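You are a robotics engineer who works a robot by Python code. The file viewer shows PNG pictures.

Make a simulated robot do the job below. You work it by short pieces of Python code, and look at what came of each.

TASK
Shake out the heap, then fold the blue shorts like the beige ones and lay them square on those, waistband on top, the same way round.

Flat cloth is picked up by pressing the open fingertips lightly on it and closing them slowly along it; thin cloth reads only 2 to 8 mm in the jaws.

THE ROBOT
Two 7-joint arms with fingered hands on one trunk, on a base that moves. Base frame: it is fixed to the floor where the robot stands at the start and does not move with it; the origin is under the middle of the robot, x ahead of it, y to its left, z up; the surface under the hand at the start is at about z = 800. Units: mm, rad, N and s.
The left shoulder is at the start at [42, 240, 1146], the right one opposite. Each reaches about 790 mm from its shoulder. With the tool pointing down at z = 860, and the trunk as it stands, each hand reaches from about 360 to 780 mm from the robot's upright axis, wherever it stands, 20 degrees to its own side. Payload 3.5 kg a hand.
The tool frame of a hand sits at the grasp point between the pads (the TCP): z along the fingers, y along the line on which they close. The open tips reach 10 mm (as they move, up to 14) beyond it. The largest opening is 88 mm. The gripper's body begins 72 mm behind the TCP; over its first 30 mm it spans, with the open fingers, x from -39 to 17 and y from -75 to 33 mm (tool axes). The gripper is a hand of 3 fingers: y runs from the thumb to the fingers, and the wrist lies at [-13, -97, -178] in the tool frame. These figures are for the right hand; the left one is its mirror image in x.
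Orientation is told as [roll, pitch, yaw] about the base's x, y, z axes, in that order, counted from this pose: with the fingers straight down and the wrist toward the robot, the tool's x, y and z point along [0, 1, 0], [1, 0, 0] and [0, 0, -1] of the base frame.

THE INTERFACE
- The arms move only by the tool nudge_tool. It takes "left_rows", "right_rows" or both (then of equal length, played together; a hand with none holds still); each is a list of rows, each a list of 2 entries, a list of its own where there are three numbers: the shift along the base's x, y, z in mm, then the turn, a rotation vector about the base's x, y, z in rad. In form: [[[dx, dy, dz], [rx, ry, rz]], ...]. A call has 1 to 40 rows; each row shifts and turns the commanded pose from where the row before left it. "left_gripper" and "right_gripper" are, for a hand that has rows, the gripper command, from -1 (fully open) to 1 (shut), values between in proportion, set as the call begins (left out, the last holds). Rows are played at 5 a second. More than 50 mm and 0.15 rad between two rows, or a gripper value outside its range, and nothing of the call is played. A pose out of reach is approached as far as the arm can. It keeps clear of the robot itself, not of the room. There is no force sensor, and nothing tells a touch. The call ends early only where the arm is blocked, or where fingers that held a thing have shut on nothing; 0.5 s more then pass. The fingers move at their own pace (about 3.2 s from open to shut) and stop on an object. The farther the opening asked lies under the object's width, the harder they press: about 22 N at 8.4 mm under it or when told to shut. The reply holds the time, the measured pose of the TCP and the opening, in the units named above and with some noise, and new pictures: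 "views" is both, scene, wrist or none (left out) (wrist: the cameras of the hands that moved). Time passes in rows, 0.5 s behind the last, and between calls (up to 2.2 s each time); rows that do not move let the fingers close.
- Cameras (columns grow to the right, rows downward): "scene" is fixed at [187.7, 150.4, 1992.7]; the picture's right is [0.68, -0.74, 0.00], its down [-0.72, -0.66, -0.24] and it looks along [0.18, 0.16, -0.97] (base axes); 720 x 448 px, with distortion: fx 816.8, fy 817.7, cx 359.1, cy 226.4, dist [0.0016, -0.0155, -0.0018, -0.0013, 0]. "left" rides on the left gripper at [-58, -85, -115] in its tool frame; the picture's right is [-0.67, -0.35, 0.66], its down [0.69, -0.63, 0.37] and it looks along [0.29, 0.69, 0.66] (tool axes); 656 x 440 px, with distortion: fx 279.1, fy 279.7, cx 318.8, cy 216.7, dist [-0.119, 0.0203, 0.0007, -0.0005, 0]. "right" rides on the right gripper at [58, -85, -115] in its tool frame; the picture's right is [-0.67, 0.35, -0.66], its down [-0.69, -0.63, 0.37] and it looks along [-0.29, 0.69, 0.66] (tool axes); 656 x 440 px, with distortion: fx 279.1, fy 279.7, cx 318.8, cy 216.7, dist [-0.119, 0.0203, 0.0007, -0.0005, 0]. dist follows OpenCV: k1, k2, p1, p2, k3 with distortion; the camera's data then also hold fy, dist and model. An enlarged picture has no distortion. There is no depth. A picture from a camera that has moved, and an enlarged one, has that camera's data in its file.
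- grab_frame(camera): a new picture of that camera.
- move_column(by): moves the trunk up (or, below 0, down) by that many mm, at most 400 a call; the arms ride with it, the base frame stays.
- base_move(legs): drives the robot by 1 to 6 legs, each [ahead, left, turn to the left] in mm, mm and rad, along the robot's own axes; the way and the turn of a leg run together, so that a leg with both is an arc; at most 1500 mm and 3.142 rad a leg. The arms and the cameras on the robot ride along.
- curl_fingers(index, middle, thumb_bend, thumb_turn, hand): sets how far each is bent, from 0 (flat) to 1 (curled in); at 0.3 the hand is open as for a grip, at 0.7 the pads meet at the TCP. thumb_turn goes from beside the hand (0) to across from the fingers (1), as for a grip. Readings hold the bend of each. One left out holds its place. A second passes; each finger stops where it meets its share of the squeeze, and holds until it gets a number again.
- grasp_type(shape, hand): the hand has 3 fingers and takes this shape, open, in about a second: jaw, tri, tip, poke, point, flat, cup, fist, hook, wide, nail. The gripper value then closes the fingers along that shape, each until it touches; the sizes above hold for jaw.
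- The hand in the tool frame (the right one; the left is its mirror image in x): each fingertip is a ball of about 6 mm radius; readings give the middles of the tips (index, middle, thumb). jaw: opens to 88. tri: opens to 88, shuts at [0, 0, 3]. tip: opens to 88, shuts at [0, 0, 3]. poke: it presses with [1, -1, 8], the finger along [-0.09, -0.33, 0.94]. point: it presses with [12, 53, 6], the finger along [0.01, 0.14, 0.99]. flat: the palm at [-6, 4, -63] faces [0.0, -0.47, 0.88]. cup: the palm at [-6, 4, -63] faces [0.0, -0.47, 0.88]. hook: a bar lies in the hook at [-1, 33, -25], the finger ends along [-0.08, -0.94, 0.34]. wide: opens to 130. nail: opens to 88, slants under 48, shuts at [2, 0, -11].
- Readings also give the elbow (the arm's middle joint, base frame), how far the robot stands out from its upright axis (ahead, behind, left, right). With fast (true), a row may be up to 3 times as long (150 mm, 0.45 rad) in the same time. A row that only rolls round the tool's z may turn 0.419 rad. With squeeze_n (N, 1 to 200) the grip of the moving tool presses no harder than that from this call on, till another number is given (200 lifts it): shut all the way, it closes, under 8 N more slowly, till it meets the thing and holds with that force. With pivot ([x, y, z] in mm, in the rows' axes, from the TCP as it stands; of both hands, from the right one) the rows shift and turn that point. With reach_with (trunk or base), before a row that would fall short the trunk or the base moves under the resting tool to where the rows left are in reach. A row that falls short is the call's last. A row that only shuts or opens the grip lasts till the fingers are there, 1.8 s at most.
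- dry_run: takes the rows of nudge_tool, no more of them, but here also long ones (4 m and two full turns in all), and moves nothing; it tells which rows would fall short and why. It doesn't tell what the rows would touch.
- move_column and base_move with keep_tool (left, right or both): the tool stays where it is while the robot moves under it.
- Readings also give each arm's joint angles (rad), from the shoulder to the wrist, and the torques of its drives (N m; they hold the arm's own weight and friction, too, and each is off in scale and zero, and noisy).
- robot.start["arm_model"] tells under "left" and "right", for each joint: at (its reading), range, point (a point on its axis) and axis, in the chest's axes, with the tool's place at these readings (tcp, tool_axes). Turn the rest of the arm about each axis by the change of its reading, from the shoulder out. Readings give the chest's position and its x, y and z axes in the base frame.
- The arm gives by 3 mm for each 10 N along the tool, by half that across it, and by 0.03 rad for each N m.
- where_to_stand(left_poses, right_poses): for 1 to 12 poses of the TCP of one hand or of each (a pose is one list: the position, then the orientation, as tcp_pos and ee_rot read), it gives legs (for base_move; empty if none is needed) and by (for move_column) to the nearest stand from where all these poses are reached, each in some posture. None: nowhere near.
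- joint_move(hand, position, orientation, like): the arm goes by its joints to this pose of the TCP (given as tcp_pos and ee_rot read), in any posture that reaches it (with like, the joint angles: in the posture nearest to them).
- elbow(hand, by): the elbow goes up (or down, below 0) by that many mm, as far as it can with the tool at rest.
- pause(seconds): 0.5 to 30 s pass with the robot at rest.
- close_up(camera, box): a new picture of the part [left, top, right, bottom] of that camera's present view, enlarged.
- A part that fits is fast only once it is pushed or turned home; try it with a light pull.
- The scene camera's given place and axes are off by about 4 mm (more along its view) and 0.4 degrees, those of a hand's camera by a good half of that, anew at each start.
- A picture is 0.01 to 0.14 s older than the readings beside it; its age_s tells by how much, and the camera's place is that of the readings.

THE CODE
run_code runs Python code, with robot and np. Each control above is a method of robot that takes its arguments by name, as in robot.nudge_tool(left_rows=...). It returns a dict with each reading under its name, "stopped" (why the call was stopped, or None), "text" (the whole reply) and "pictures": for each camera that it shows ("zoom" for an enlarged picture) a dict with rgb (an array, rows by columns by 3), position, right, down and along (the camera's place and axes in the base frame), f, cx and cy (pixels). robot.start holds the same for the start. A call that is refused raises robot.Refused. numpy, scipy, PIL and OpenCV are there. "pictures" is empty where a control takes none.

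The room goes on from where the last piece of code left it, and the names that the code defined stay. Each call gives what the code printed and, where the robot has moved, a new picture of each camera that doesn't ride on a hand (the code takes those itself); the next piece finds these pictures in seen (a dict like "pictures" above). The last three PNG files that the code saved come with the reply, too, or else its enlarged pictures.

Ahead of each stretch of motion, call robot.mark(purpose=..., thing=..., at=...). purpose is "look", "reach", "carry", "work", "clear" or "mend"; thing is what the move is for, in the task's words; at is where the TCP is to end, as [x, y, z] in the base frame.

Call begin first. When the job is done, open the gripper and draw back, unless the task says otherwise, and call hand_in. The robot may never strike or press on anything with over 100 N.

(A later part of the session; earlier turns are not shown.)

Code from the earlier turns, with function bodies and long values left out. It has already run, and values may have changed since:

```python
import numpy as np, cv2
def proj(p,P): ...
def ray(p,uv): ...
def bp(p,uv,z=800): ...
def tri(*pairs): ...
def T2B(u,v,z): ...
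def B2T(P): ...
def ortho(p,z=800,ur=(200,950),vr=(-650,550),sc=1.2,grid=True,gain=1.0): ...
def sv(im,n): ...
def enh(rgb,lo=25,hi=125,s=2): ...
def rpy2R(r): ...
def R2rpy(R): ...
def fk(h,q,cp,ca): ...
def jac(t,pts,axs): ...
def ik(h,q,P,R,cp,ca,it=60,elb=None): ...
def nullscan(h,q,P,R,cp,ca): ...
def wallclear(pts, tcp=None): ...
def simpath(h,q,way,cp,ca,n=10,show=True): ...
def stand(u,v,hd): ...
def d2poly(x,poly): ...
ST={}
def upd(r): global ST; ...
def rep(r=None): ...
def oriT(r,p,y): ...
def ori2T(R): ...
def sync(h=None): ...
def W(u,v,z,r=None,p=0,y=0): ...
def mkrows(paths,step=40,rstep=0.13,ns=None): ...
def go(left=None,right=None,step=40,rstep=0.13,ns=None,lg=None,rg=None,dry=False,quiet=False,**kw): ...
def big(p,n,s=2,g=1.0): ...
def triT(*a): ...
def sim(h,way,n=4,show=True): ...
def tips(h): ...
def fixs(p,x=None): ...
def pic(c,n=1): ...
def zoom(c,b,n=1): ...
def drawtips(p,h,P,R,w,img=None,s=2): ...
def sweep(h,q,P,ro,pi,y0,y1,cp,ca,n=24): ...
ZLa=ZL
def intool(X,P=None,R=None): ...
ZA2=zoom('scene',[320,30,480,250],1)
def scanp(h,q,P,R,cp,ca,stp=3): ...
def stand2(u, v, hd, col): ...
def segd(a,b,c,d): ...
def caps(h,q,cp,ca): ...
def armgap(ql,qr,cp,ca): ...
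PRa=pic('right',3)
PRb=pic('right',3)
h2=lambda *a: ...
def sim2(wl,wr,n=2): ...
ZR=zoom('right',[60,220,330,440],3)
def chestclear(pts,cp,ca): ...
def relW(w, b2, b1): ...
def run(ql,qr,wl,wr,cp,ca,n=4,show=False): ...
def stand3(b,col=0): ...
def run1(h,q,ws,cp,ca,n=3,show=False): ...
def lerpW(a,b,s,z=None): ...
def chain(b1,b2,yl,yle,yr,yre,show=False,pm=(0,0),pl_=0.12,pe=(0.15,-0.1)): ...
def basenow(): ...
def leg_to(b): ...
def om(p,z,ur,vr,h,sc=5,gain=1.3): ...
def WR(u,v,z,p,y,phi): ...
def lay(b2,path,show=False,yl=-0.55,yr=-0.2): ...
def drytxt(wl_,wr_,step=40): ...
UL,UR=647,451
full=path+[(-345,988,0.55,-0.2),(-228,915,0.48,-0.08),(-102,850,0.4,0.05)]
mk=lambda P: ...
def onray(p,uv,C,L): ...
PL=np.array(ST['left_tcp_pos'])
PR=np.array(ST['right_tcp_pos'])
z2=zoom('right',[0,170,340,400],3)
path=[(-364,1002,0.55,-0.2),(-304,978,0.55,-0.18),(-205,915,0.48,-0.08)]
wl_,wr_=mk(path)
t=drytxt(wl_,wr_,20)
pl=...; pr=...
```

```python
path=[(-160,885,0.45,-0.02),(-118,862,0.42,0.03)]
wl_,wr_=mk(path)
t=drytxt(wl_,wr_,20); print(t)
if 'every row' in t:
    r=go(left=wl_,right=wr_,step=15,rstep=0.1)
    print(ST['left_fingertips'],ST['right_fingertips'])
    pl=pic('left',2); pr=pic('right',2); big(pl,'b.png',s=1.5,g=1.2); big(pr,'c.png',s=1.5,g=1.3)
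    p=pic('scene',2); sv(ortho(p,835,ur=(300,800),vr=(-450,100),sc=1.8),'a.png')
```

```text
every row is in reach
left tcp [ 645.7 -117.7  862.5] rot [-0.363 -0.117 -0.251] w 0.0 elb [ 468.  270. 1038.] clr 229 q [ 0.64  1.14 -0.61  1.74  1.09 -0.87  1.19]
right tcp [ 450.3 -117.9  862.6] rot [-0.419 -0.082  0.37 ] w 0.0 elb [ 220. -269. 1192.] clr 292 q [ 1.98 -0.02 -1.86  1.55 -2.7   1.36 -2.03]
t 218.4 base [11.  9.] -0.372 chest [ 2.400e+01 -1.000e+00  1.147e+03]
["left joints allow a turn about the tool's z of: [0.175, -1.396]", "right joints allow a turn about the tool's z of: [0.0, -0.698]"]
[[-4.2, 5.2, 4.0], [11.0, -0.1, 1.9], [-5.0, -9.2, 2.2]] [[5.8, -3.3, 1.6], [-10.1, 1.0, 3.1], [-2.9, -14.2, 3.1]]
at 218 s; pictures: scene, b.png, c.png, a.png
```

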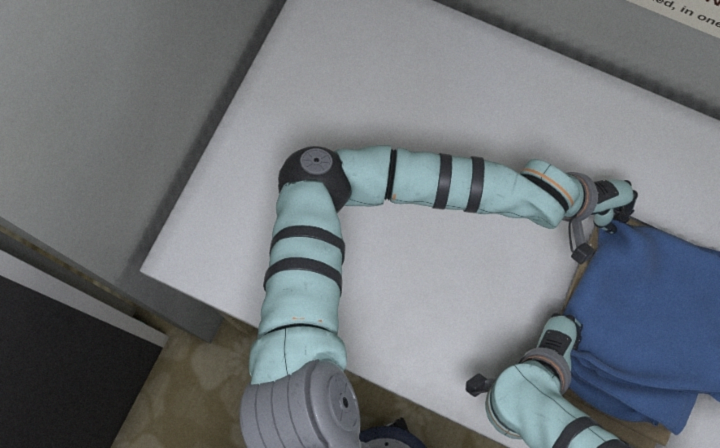

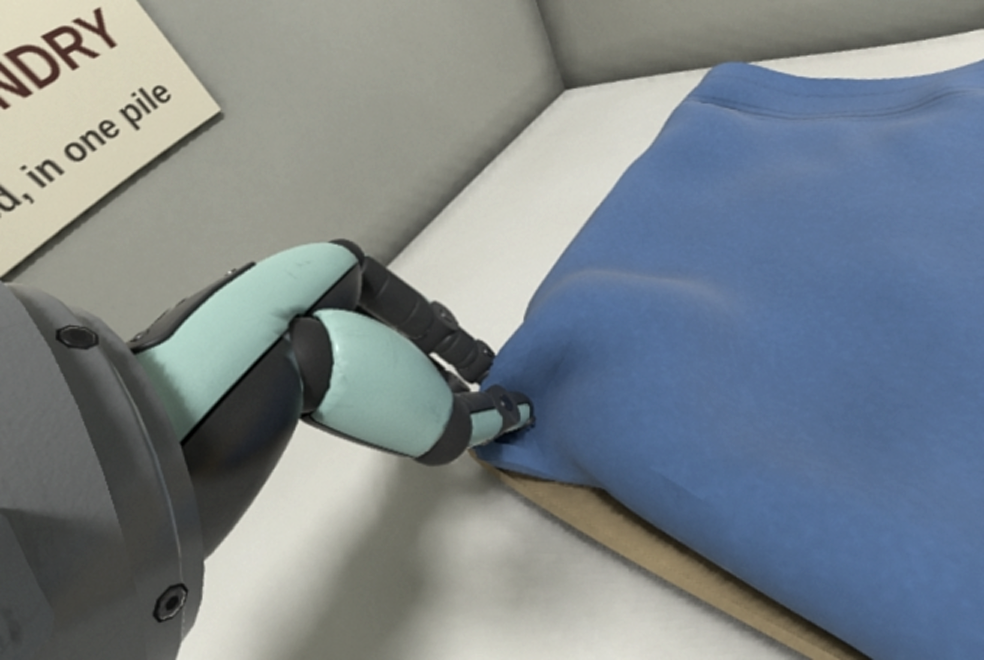

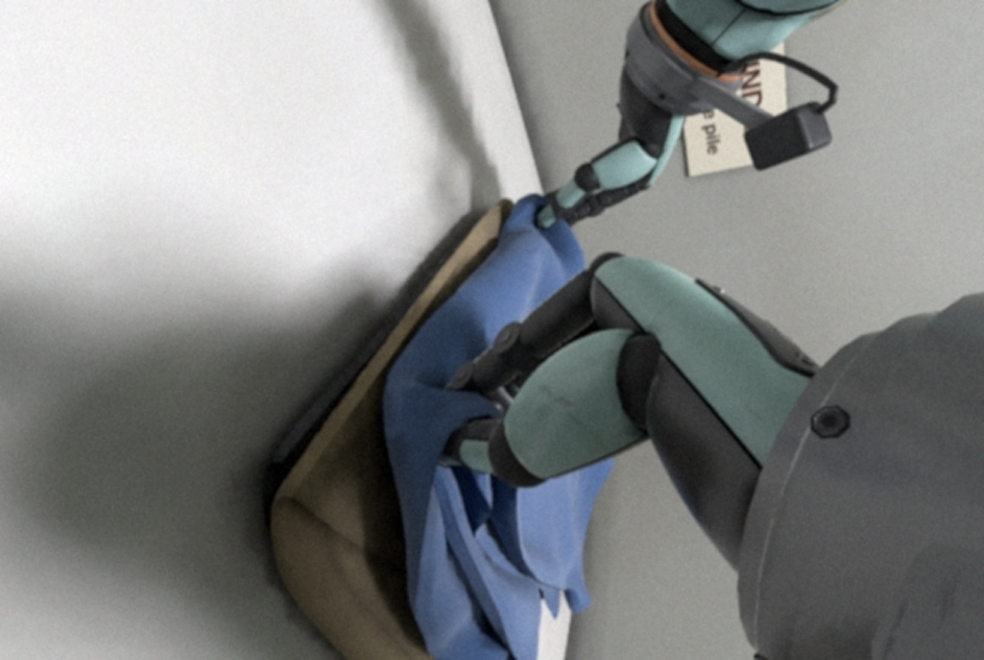

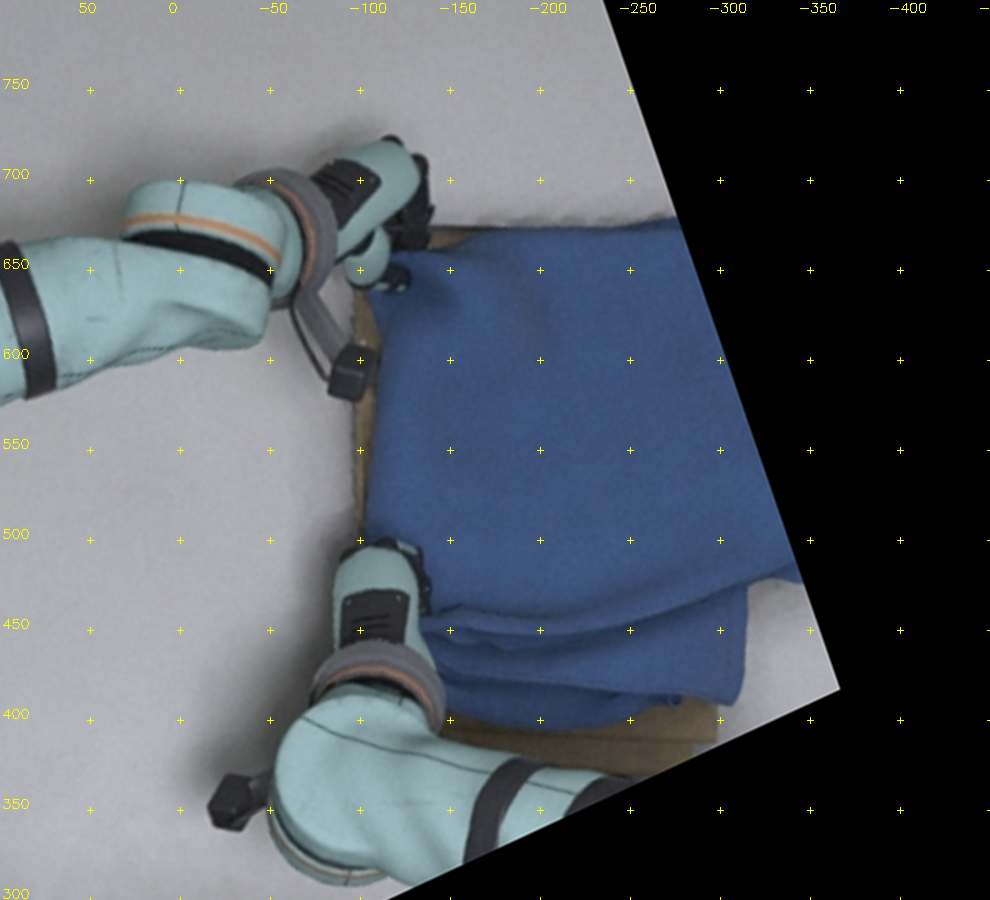

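```python
for z in (830,840,850):
    print(z,'waist far corner',np.round(B2T(bp(pl,(722/1.5,62/1.5),z))),'mid',np.round(B2T(bp(pl,(860/1.5,78/1.5),z))),np.round(B2T(bp(pl,(980/1.5,62/1.5),z))),'seam far',np.round(B2T(bp(pl,(690/1.5,100/1.5),z))))
sv(ortho(pl,838,ur=(400,750),vr=(-450,-50),sc=2.5,gain=1.2),'a.png')
z2=zoom('right',[230,240,450,440],3); sv(enh(z2['rgb'],10,150,2),'b.png')
z1=zoom('scene',[560,310,720,448],3); sv(enh(z1['rgb'],10,120,2),'c.png')
```

```text
830 waist far corner [ 677. -493.  830.] mid [ 571. -432.  830.] [ 515. -435.  830.] seam far [ 682. -420.  830.]
840 waist far corner [ 669. -465.  840.] mid [ 569. -408.  840.] [ 517. -411.  840.] seam far [ 674. -397.  840.]
850 waist far corner [ 660. -437.  850.] mid [ 568. -385.  850.] [ 520. -387.  850.] seam far [ 665. -374.  850.]
at 218 s; pictures: a.png, b.png, c.png
```

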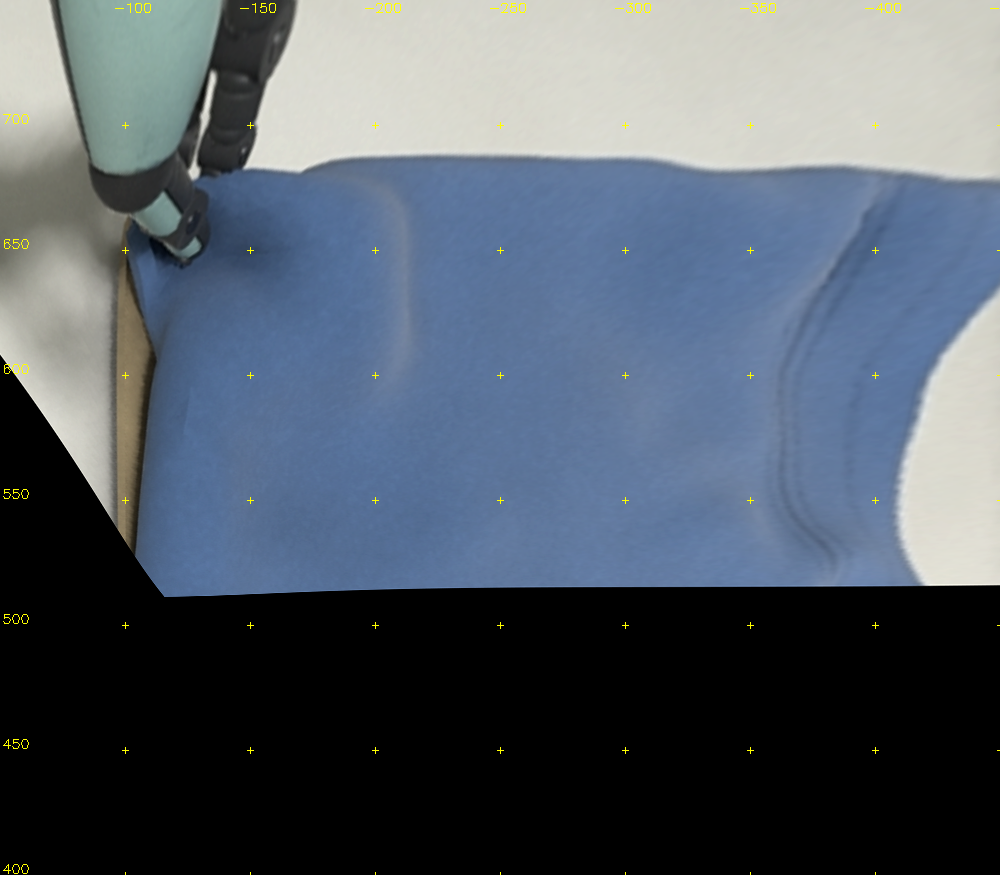

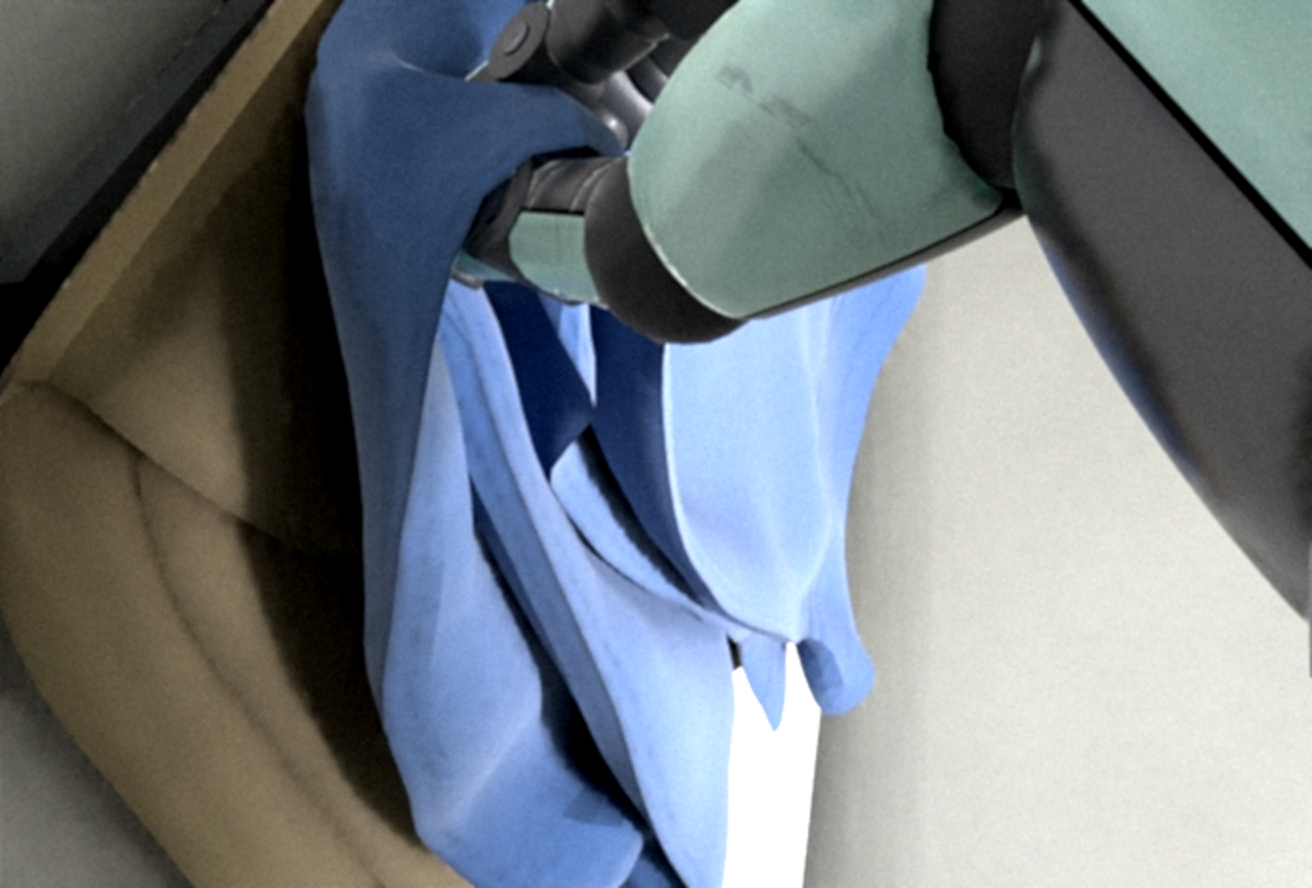

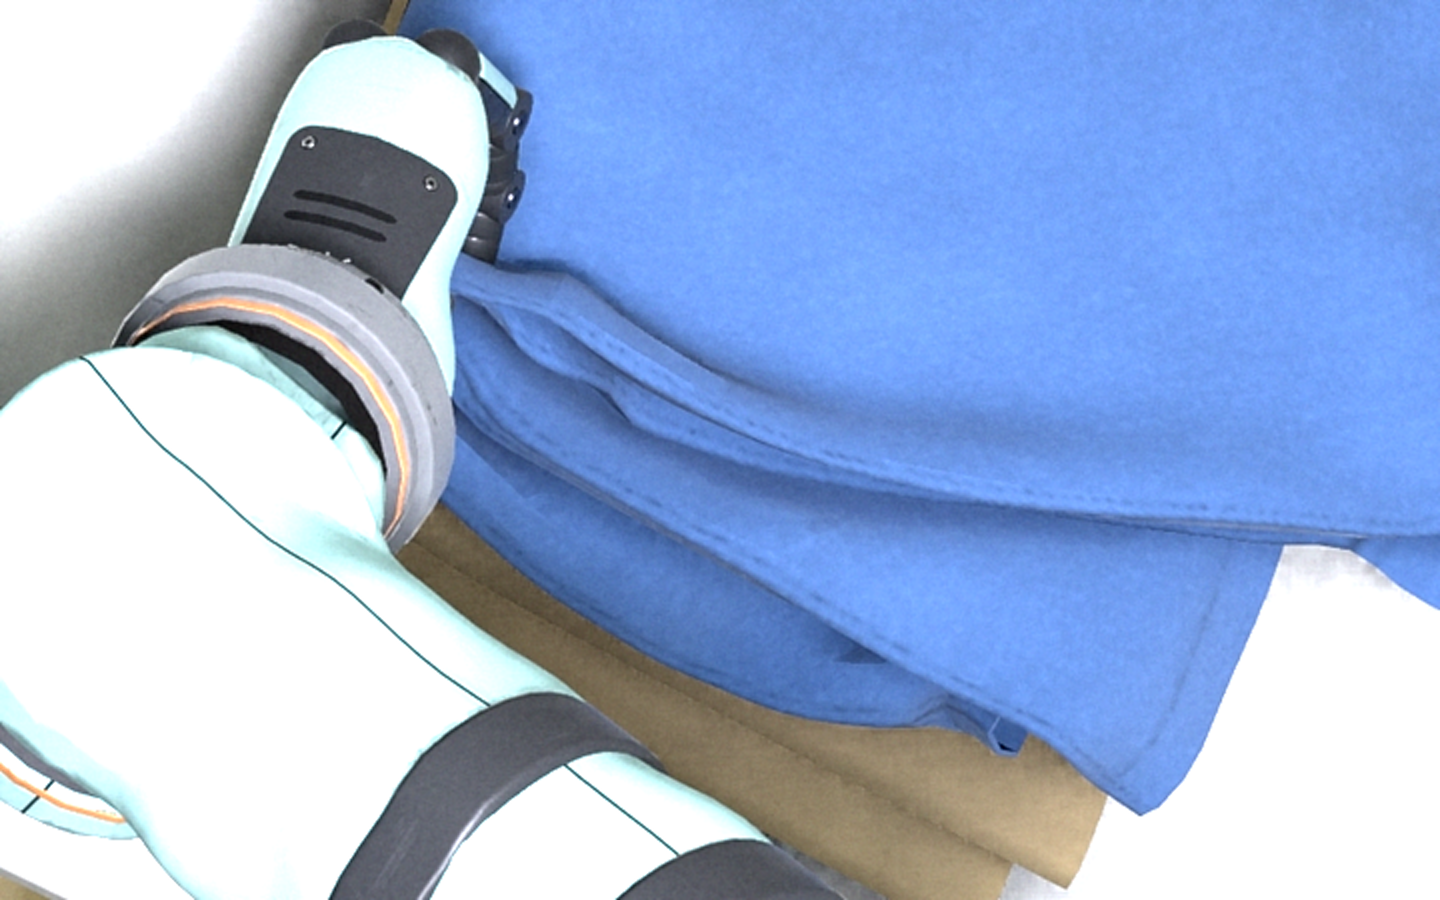

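```python
wl_=[WR(647,-111,852,0.1,-0.55,0.42)]; wr_=[WR(451,-111,852,-0.1,0.05,0.40)]
wl3=[WR(675,-113,854,0.1,-0.55,0.42),WR(682,-95,905,0.1,-0.55,0.35)]
wr3=[WR(421,-111,854,-0.1,0.05,0.38),WR(412,-108,905,-0.1,0.1,0.2)]
t=drytxt(wl_+wl3,wr_+wr3,20); print(t)
if 'every row' in t:
    r=go(left=wl_,right=wr_,ns=[2],quiet=True)
    robot.mark(purpose='clear',thing='blue shorts',at=T2B(682,-95,905).round().tolist())
    r=go(left=wl3[:1],right=wr3[:1],ns=[12],lg=-0.45,rg=-0.45)
    print(np.round([B2T(t) for t in tips('left')],1)); print(np.round([B2T(t) for t in tips('right')],1))
    pl=pic('left',2); pr=pic('right',2); big(pl,'b.png',s=1.5,g=1.2); big(pr,'c.png',s=1.5,g=1.3)
    p=pic('scene',2); sv(ortho(p,840,ur=(300,800),vr=(-450,100),sc=1.8),'a.png')
```

```text
every row is in reach
["left joints allow a turn about the tool's z of: [0.175, -1.396]", "right joints allow a turn about the tool's z of: [0.0, -0.698]"]
left tcp [ 674.4 -112.8  854.3] rot [-0.361 -0.117 -0.251] w 65.4 elb [ 473.  261. 1038.] clr 237 q [ 0.68  1.13 -0.63  1.62  1.17 -0.8   1.05]
right tcp [ 420.5 -111.   854.2] rot [-0.386 -0.075  0.386] w 63.5 elb [ 219. -279. 1190.] clr 282 q [ 1.97  0.01 -1.86  1.68 -2.76  1.41 -1.96]
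t 222.6 base [11.  9.] -0.372 chest [ 2.400e+01 -1.000e+00  1.145e+03]
["left joints allow a turn about the tool's z of: [0.175, -1.571]", "right joints allow a turn about the tool's z of: [0.0, -0.873]"]
[[ 703.7 -137.1  857.8]
 [ 711.1 -126.   852.6]
 [ 640.5  -95.   847.7]]
[[ 457.2 -105.   852.5]
 [ 459.8 -117.2  857.9]
 [ 382.4 -116.   848.7]]
at 223 s; pictures: scene, b.png, c.png, a.png
```

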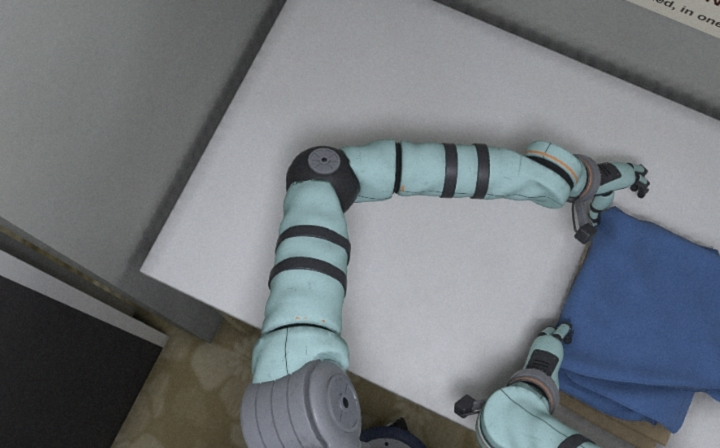

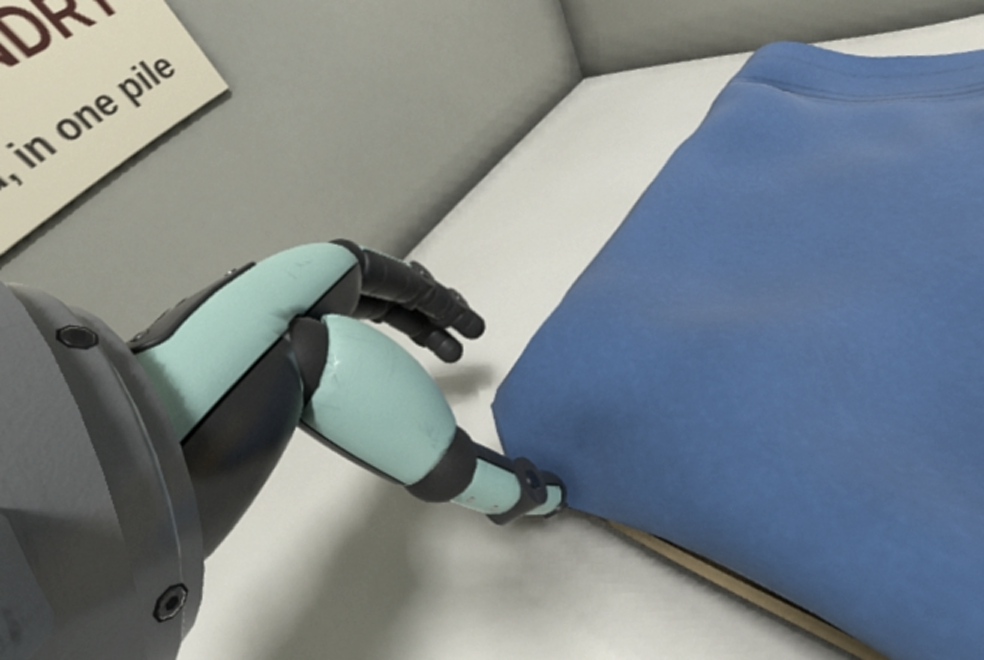

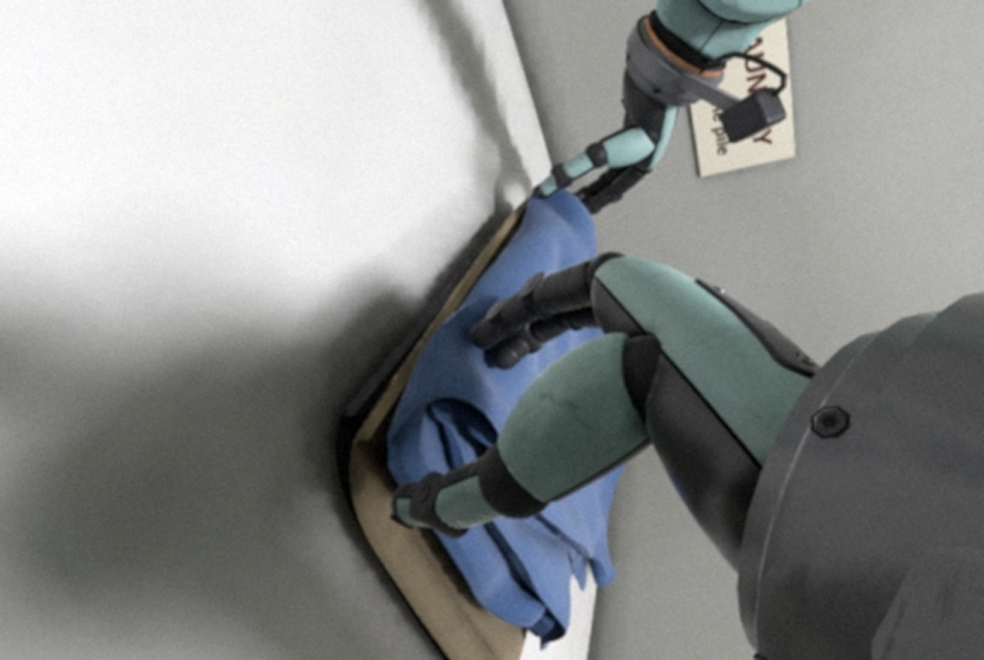

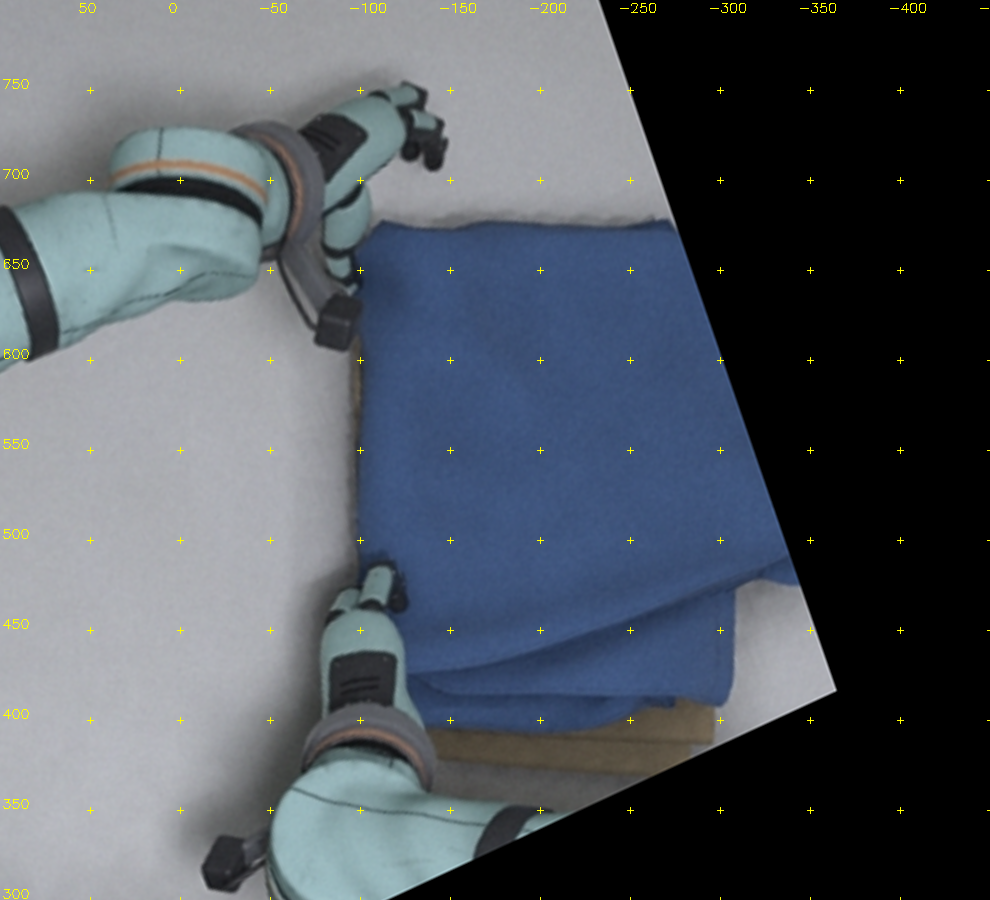

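```python
wl3=[WR(678,-98,900,0.1,-0.55,0.38),WR(640,-60,1010,0.2,-0.75,0.1)]
wr3=[WR(416,-110,905,-0.1,0.08,0.25),WR(385,-190,1010,0.15,0.1,0.05)]
print(run(ST['left_joint angles'],ST['right_joint angles'],wl3,wr3,np.array(ST['chest position']),np.array(ST['chest axes']),n=3,show=True)[2])
t=drytxt(wl3,wr3,30); print(t)
if 'every row' in t:
    robot.mark(purpose='clear',thing='blue shorts',at=T2B(640,-60,1010).round().tolist())
    r=go(left=wl3,right=wr3,step=[20,35])
    pl=pic('left',3); pr=pic('right',3); big(pl,'b.png',s=1.5,g=1.2); big(pr,'c.png',s=1.5,g=1.3)
    p=pic('scene',3); sv(ortho(p,840,ur=(300,800),vr=(-450,100),sc=1.8),'a.png')
```

```text
elb [ 480.  271. 1069.] [ 206. -319. 1215.] wall 227 245 gap 113 ch 347 122 [ 0.7  1.2 -0.6  1.7  1.3 -0.9  1.1] [ 2.   0.2 -1.7  1.8 -2.7  1.3 -2. ]
 elb [ 492.  269. 1153.] [ 135. -410. 1271.] wall 229 192 gap 161 ch 338 182 [ 1.1  1.4 -0.7  1.8  1.8 -1.5  1. ] [ 2.   0.6 -1.5  1.9 -2.1  1.2 -2.4]
{'wall': 191.93, 'gap': 110.03, 'chest': 117.2, 'err': 0.0, 'lim': 0.12}
every row is in reach
left tcp [ 639.   -59.6 1010.8] rot [-0.072  0.131 -0.468] w 60.8 elb [ 490.  272. 1155.] clr 228 q [ 1.05  1.43 -0.68  1.78  1.84 -1.48  0.98]
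right tcp [ 384.  -190.3 1010.6] rot [-0.049  0.152  0.389] w 63.5 elb [ 131. -411. 1272.] clr 191 q [ 2.03  0.6  -1.54  1.89 -2.07  1.23 -2.44]
t 224.5 base [11.  9.] -0.372 chest [  23.   -2. 1146.]
["left joints allow a turn about the tool's z of: [1.571, -2.094]", "right joints allow a turn about the tool's z of: [1.396, -0.349]"]
at 224 s; pictures: scene, b.png, c.png, a.png
```

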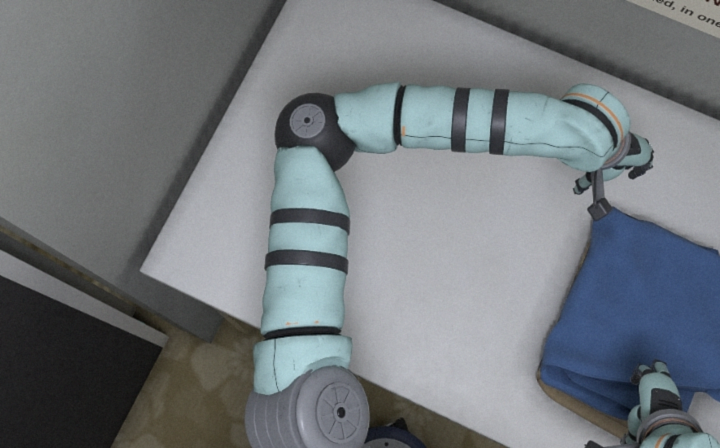

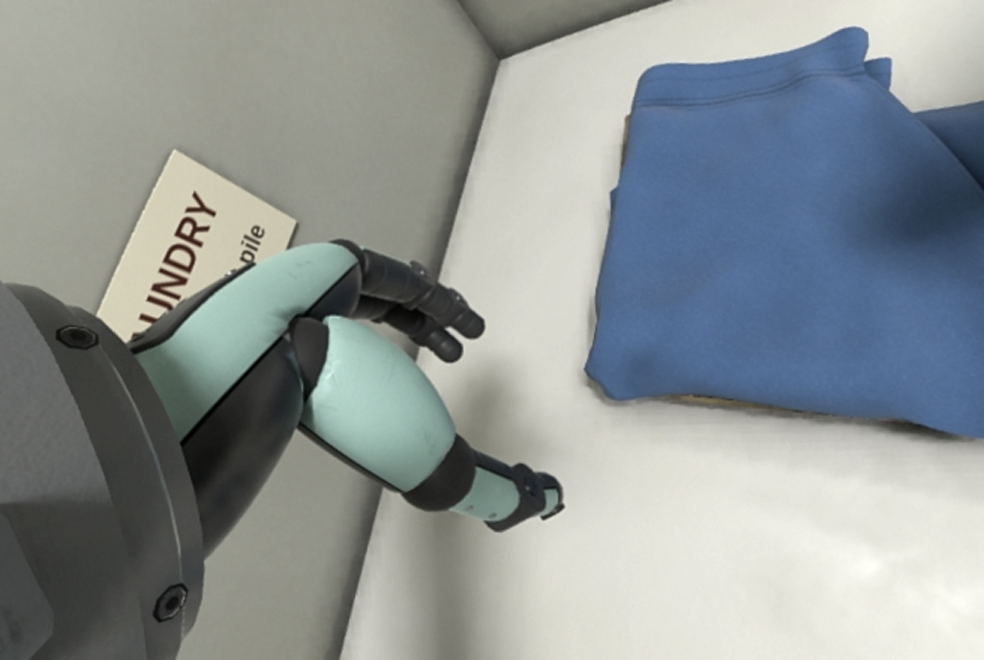

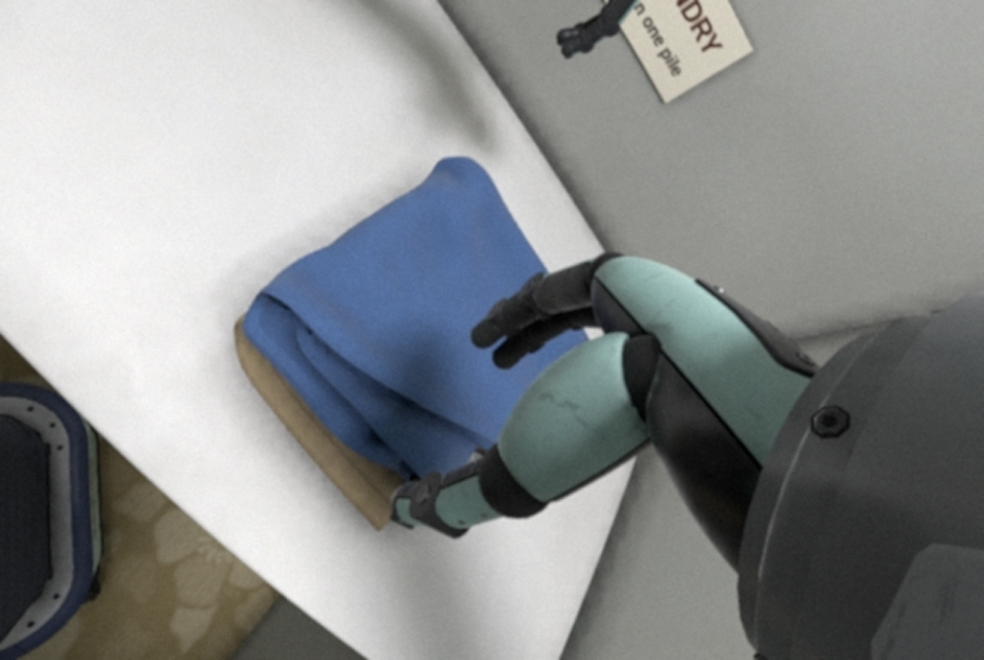

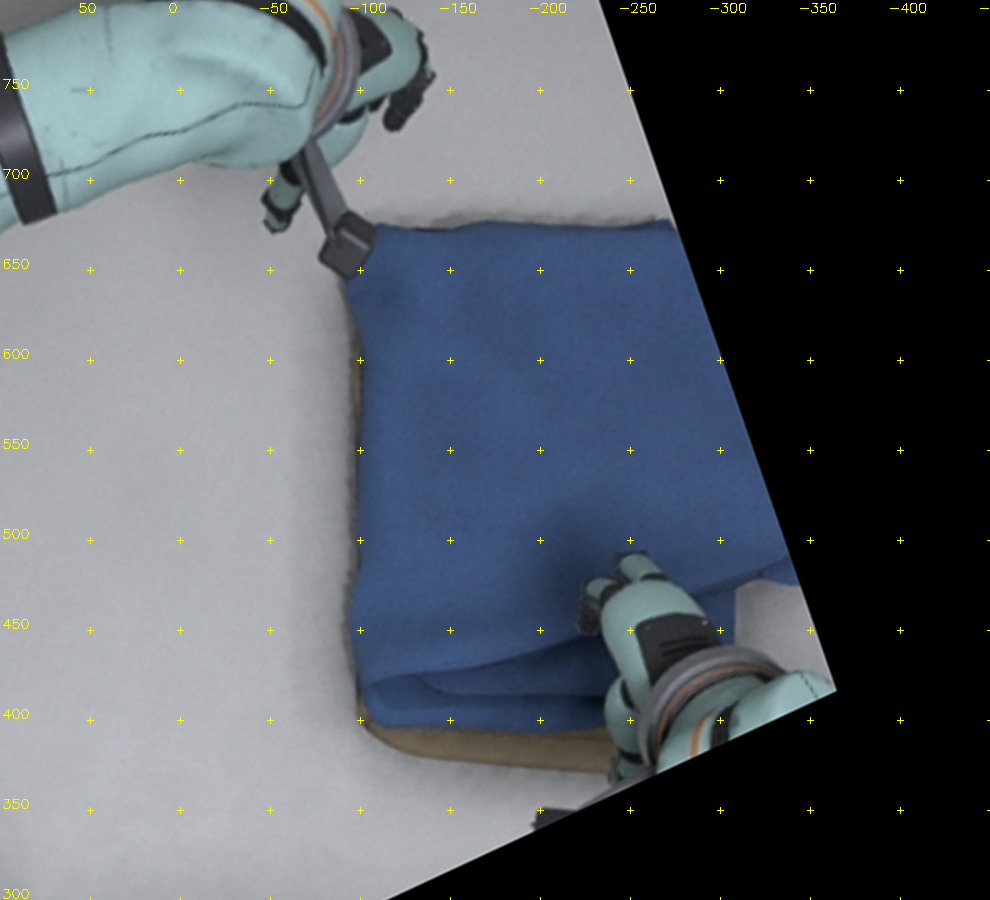

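```python
zl=zoom('left',[380,0,656,185],4); sv(enh(zl['rgb'],10,200,2),'a.png')
zr=zoom('right',[140,170,380,370],4); sv(enh(zr['rgb'],10,160,2),'b.png')
im=ortho(pl,845,ur=(350,750),vr=(-450,-50),sc=2.2,gain=1.2)
out=np.array([(675,-102),(675,-370),(486,-370),(467,-303),(388,-303),(372,-290),(378,-140),(398,-102)])
cv2.polylines(im,[np.c_[(-50-out[:,1])*2.2,(750-out[:,0])*2.2].astype(np.int32)],True,(255,60,60),1)
sv(im,'c.png')
for nm,uv in [('far waist corner',(648,68)),('mid',(760,56)),('top near corner',(862,28)),('lower near corner',(890,58))]:
    print(nm,[np.round(B2T(bp(pl,np.array(uv)/1.5,z))) for z in (825,840,855,870)])
```

```text
far waist corner [array([ 663., -428.,  825.]), array([ 658., -410.,  840.]), array([ 653., -392.,  855.]), array([ 647., -374.,  870.])]
mid [array([ 561., -408.,  825.]), array([ 561., -391.,  840.]), array([ 560., -373.,  855.]), array([ 560., -356.,  870.])]
top near corner [array([ 485., -414.,  825.]), array([ 488., -396.,  840.]), array([ 492., -379.,  855.]), array([ 495., -361.,  870.])]
lower near corner [array([ 471., -375.,  825.]), array([ 475., -359.,  840.]), array([ 479., -343.,  855.]), array([ 483., -328.,  870.])]
at 224 s; pictures: a.png, b.png, c.png
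```

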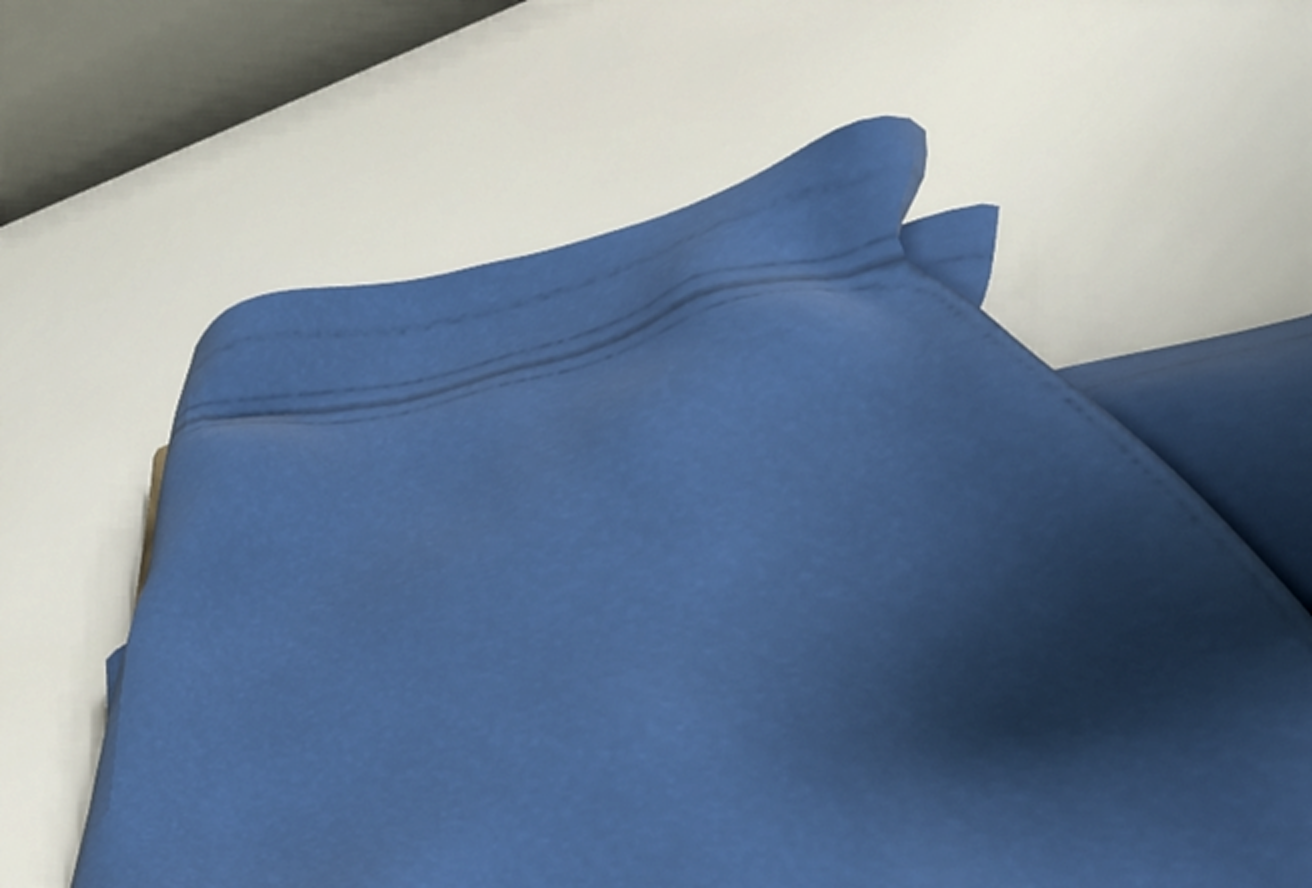

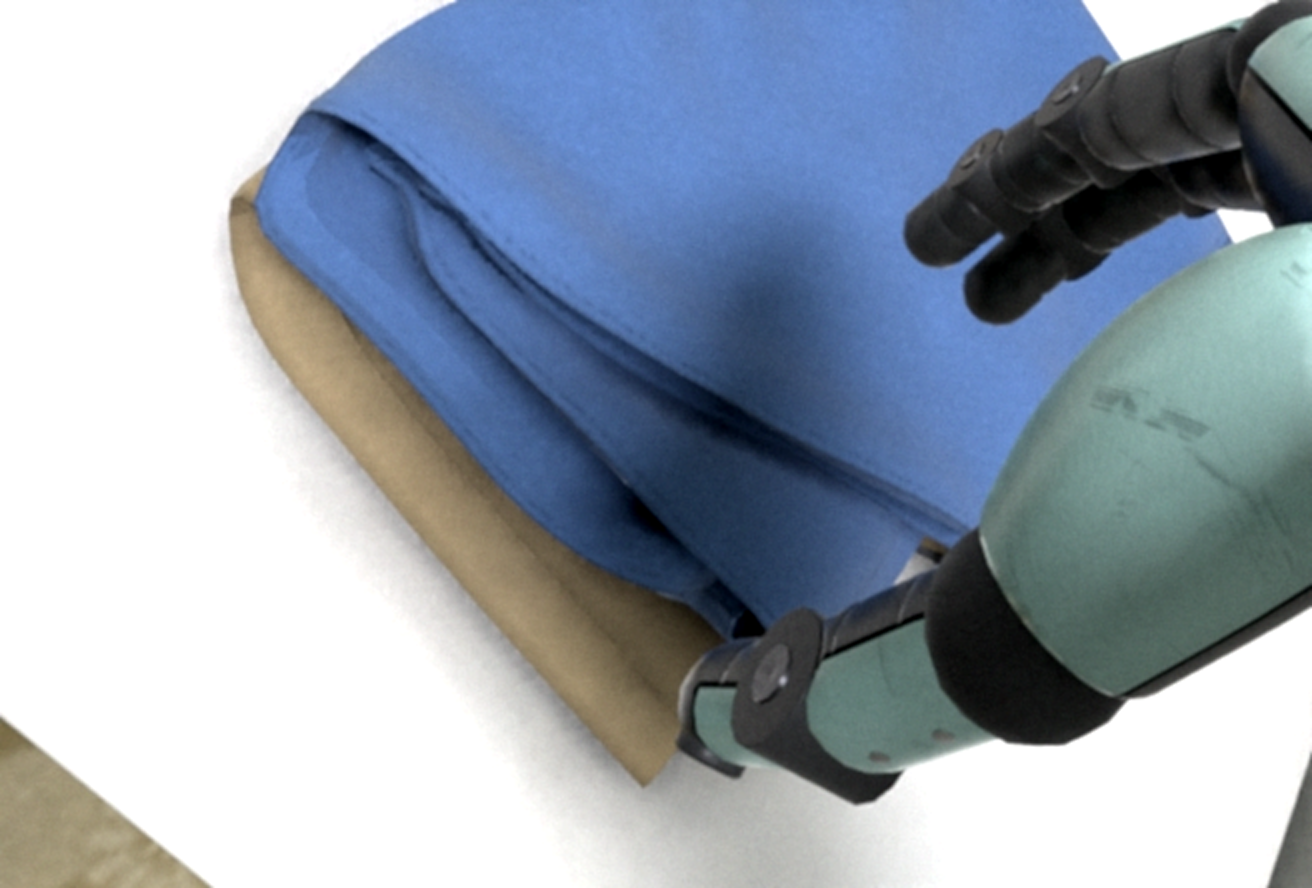

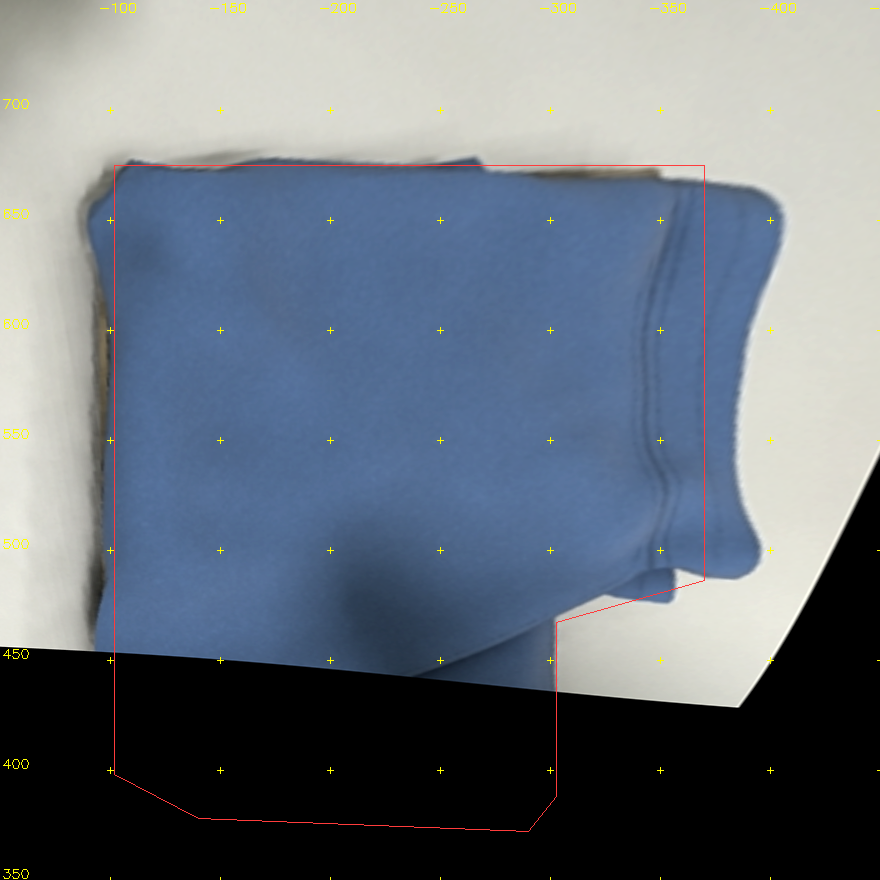

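```python
G=globals(); names=[k for k,v in G.items() if isinstance(v,dict) and 'rgb' in v]
print(names)
import os,glob
print(sorted(glob.glob('*.png'),key=os.path.getmtime)[-40:])
th=[]
for k in names:
    im=cv2.resize(np.ascontiguousarray(G[k]['rgb']),(240,156)).copy(); cv2.putText(im,k,(3,16),0,0.6,(255,255,0),2); th.append(im)
while len(th)%6: th.append(np.zeros_like(th[0]))
sv(np.vstack([np.hstack(th[i:i+6]) for i in range(0,len(th),6)]),'a.png')
```

```text
['p', 's', 'z1', 'z2', 'z3', 'z4', 'z5', 'z6', 'zl', 'P2', 'P3', 'P4', 'ZA', 'ZB', 'ZC', 'ZA2', 'ZB2', 'ZC2', 'ZR', 'ZR1', 'PLa', 'ZL', 'ZLa', 'PLb', 'PRx', 'ZLb', 'PS', 'PRa', 'PRb', 'ZS', 'pl', 'pr', 'zr']
['scene0.png', 'left0.png', 'right0.png', 'o1.png', 'o2.png', 'o3.png', 'a.png', 'b.png', 'c.png']
at 224 s; pictures: a.png
```

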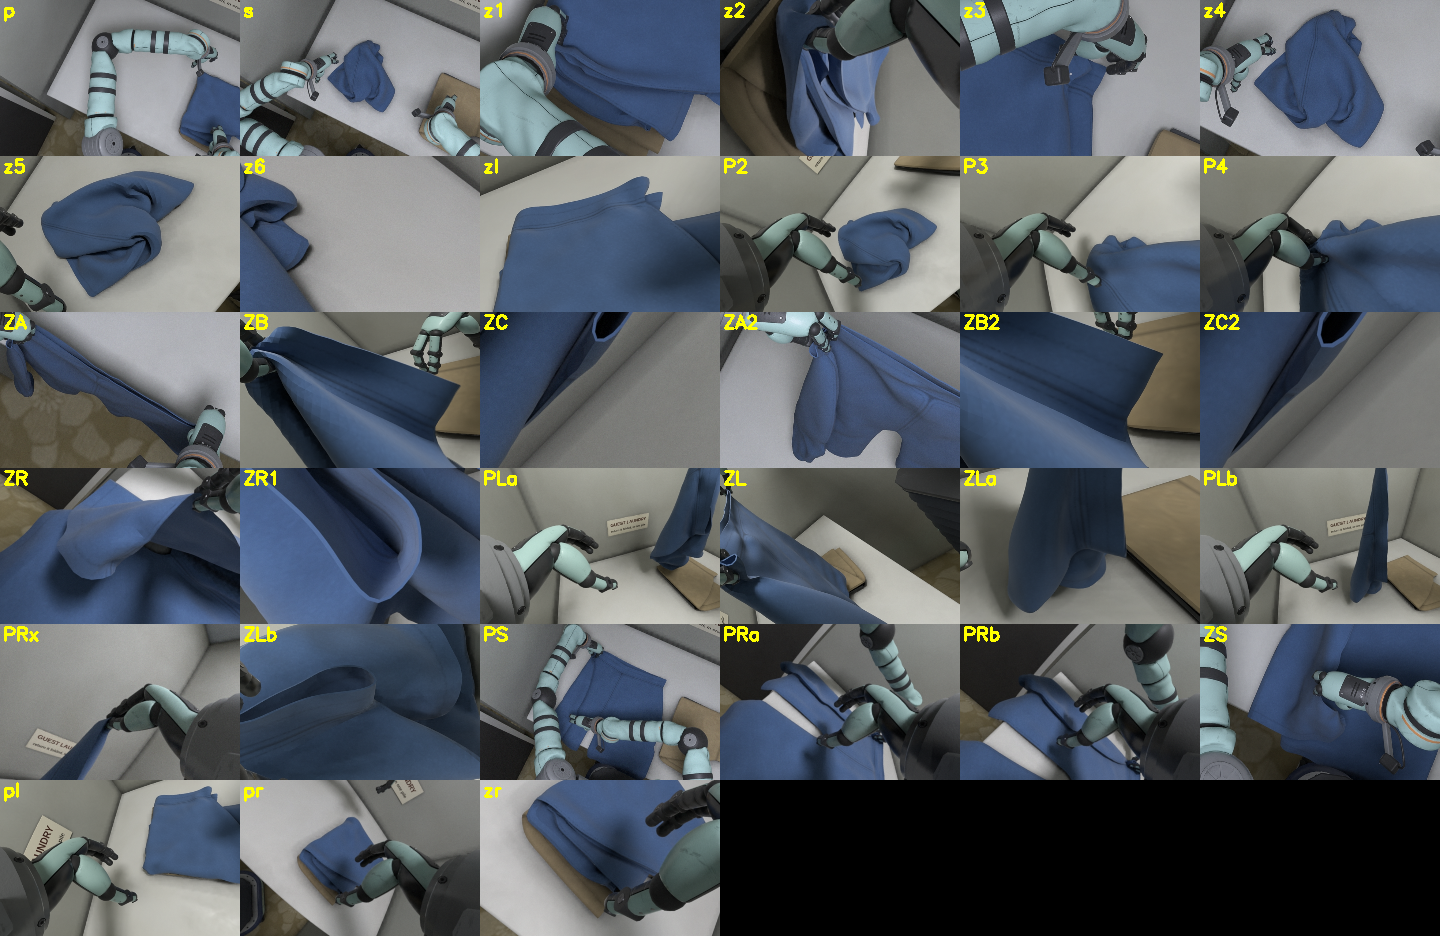

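```python
a=enh(PRa['rgb'][60:300,80:400],10,140,2.2); b=enh(PRb['rgb'][90:330,80:400],10,140,2.2)
c=enh(ZLa['rgb'],10,120,1); d=enh(ZR['rgb'],10,140,1)
top=np.hstack([a,b]); bot=np.hstack([c,d]); bot=cv2.resize(bot,(top.shape[1],int(bot.shape[0]*top.shape[1]/bot.shape[1])))
sv(np.vstack([top,bot]),'a.png')
sv(enh(z1['rgb'][250:450,330:650],15,110,4),'b.png')
sv(enh(ZA2['rgb'],10,130,2),'c.png')
```

```text
at 224 s; pictures: a.png, b.png, c.png
```

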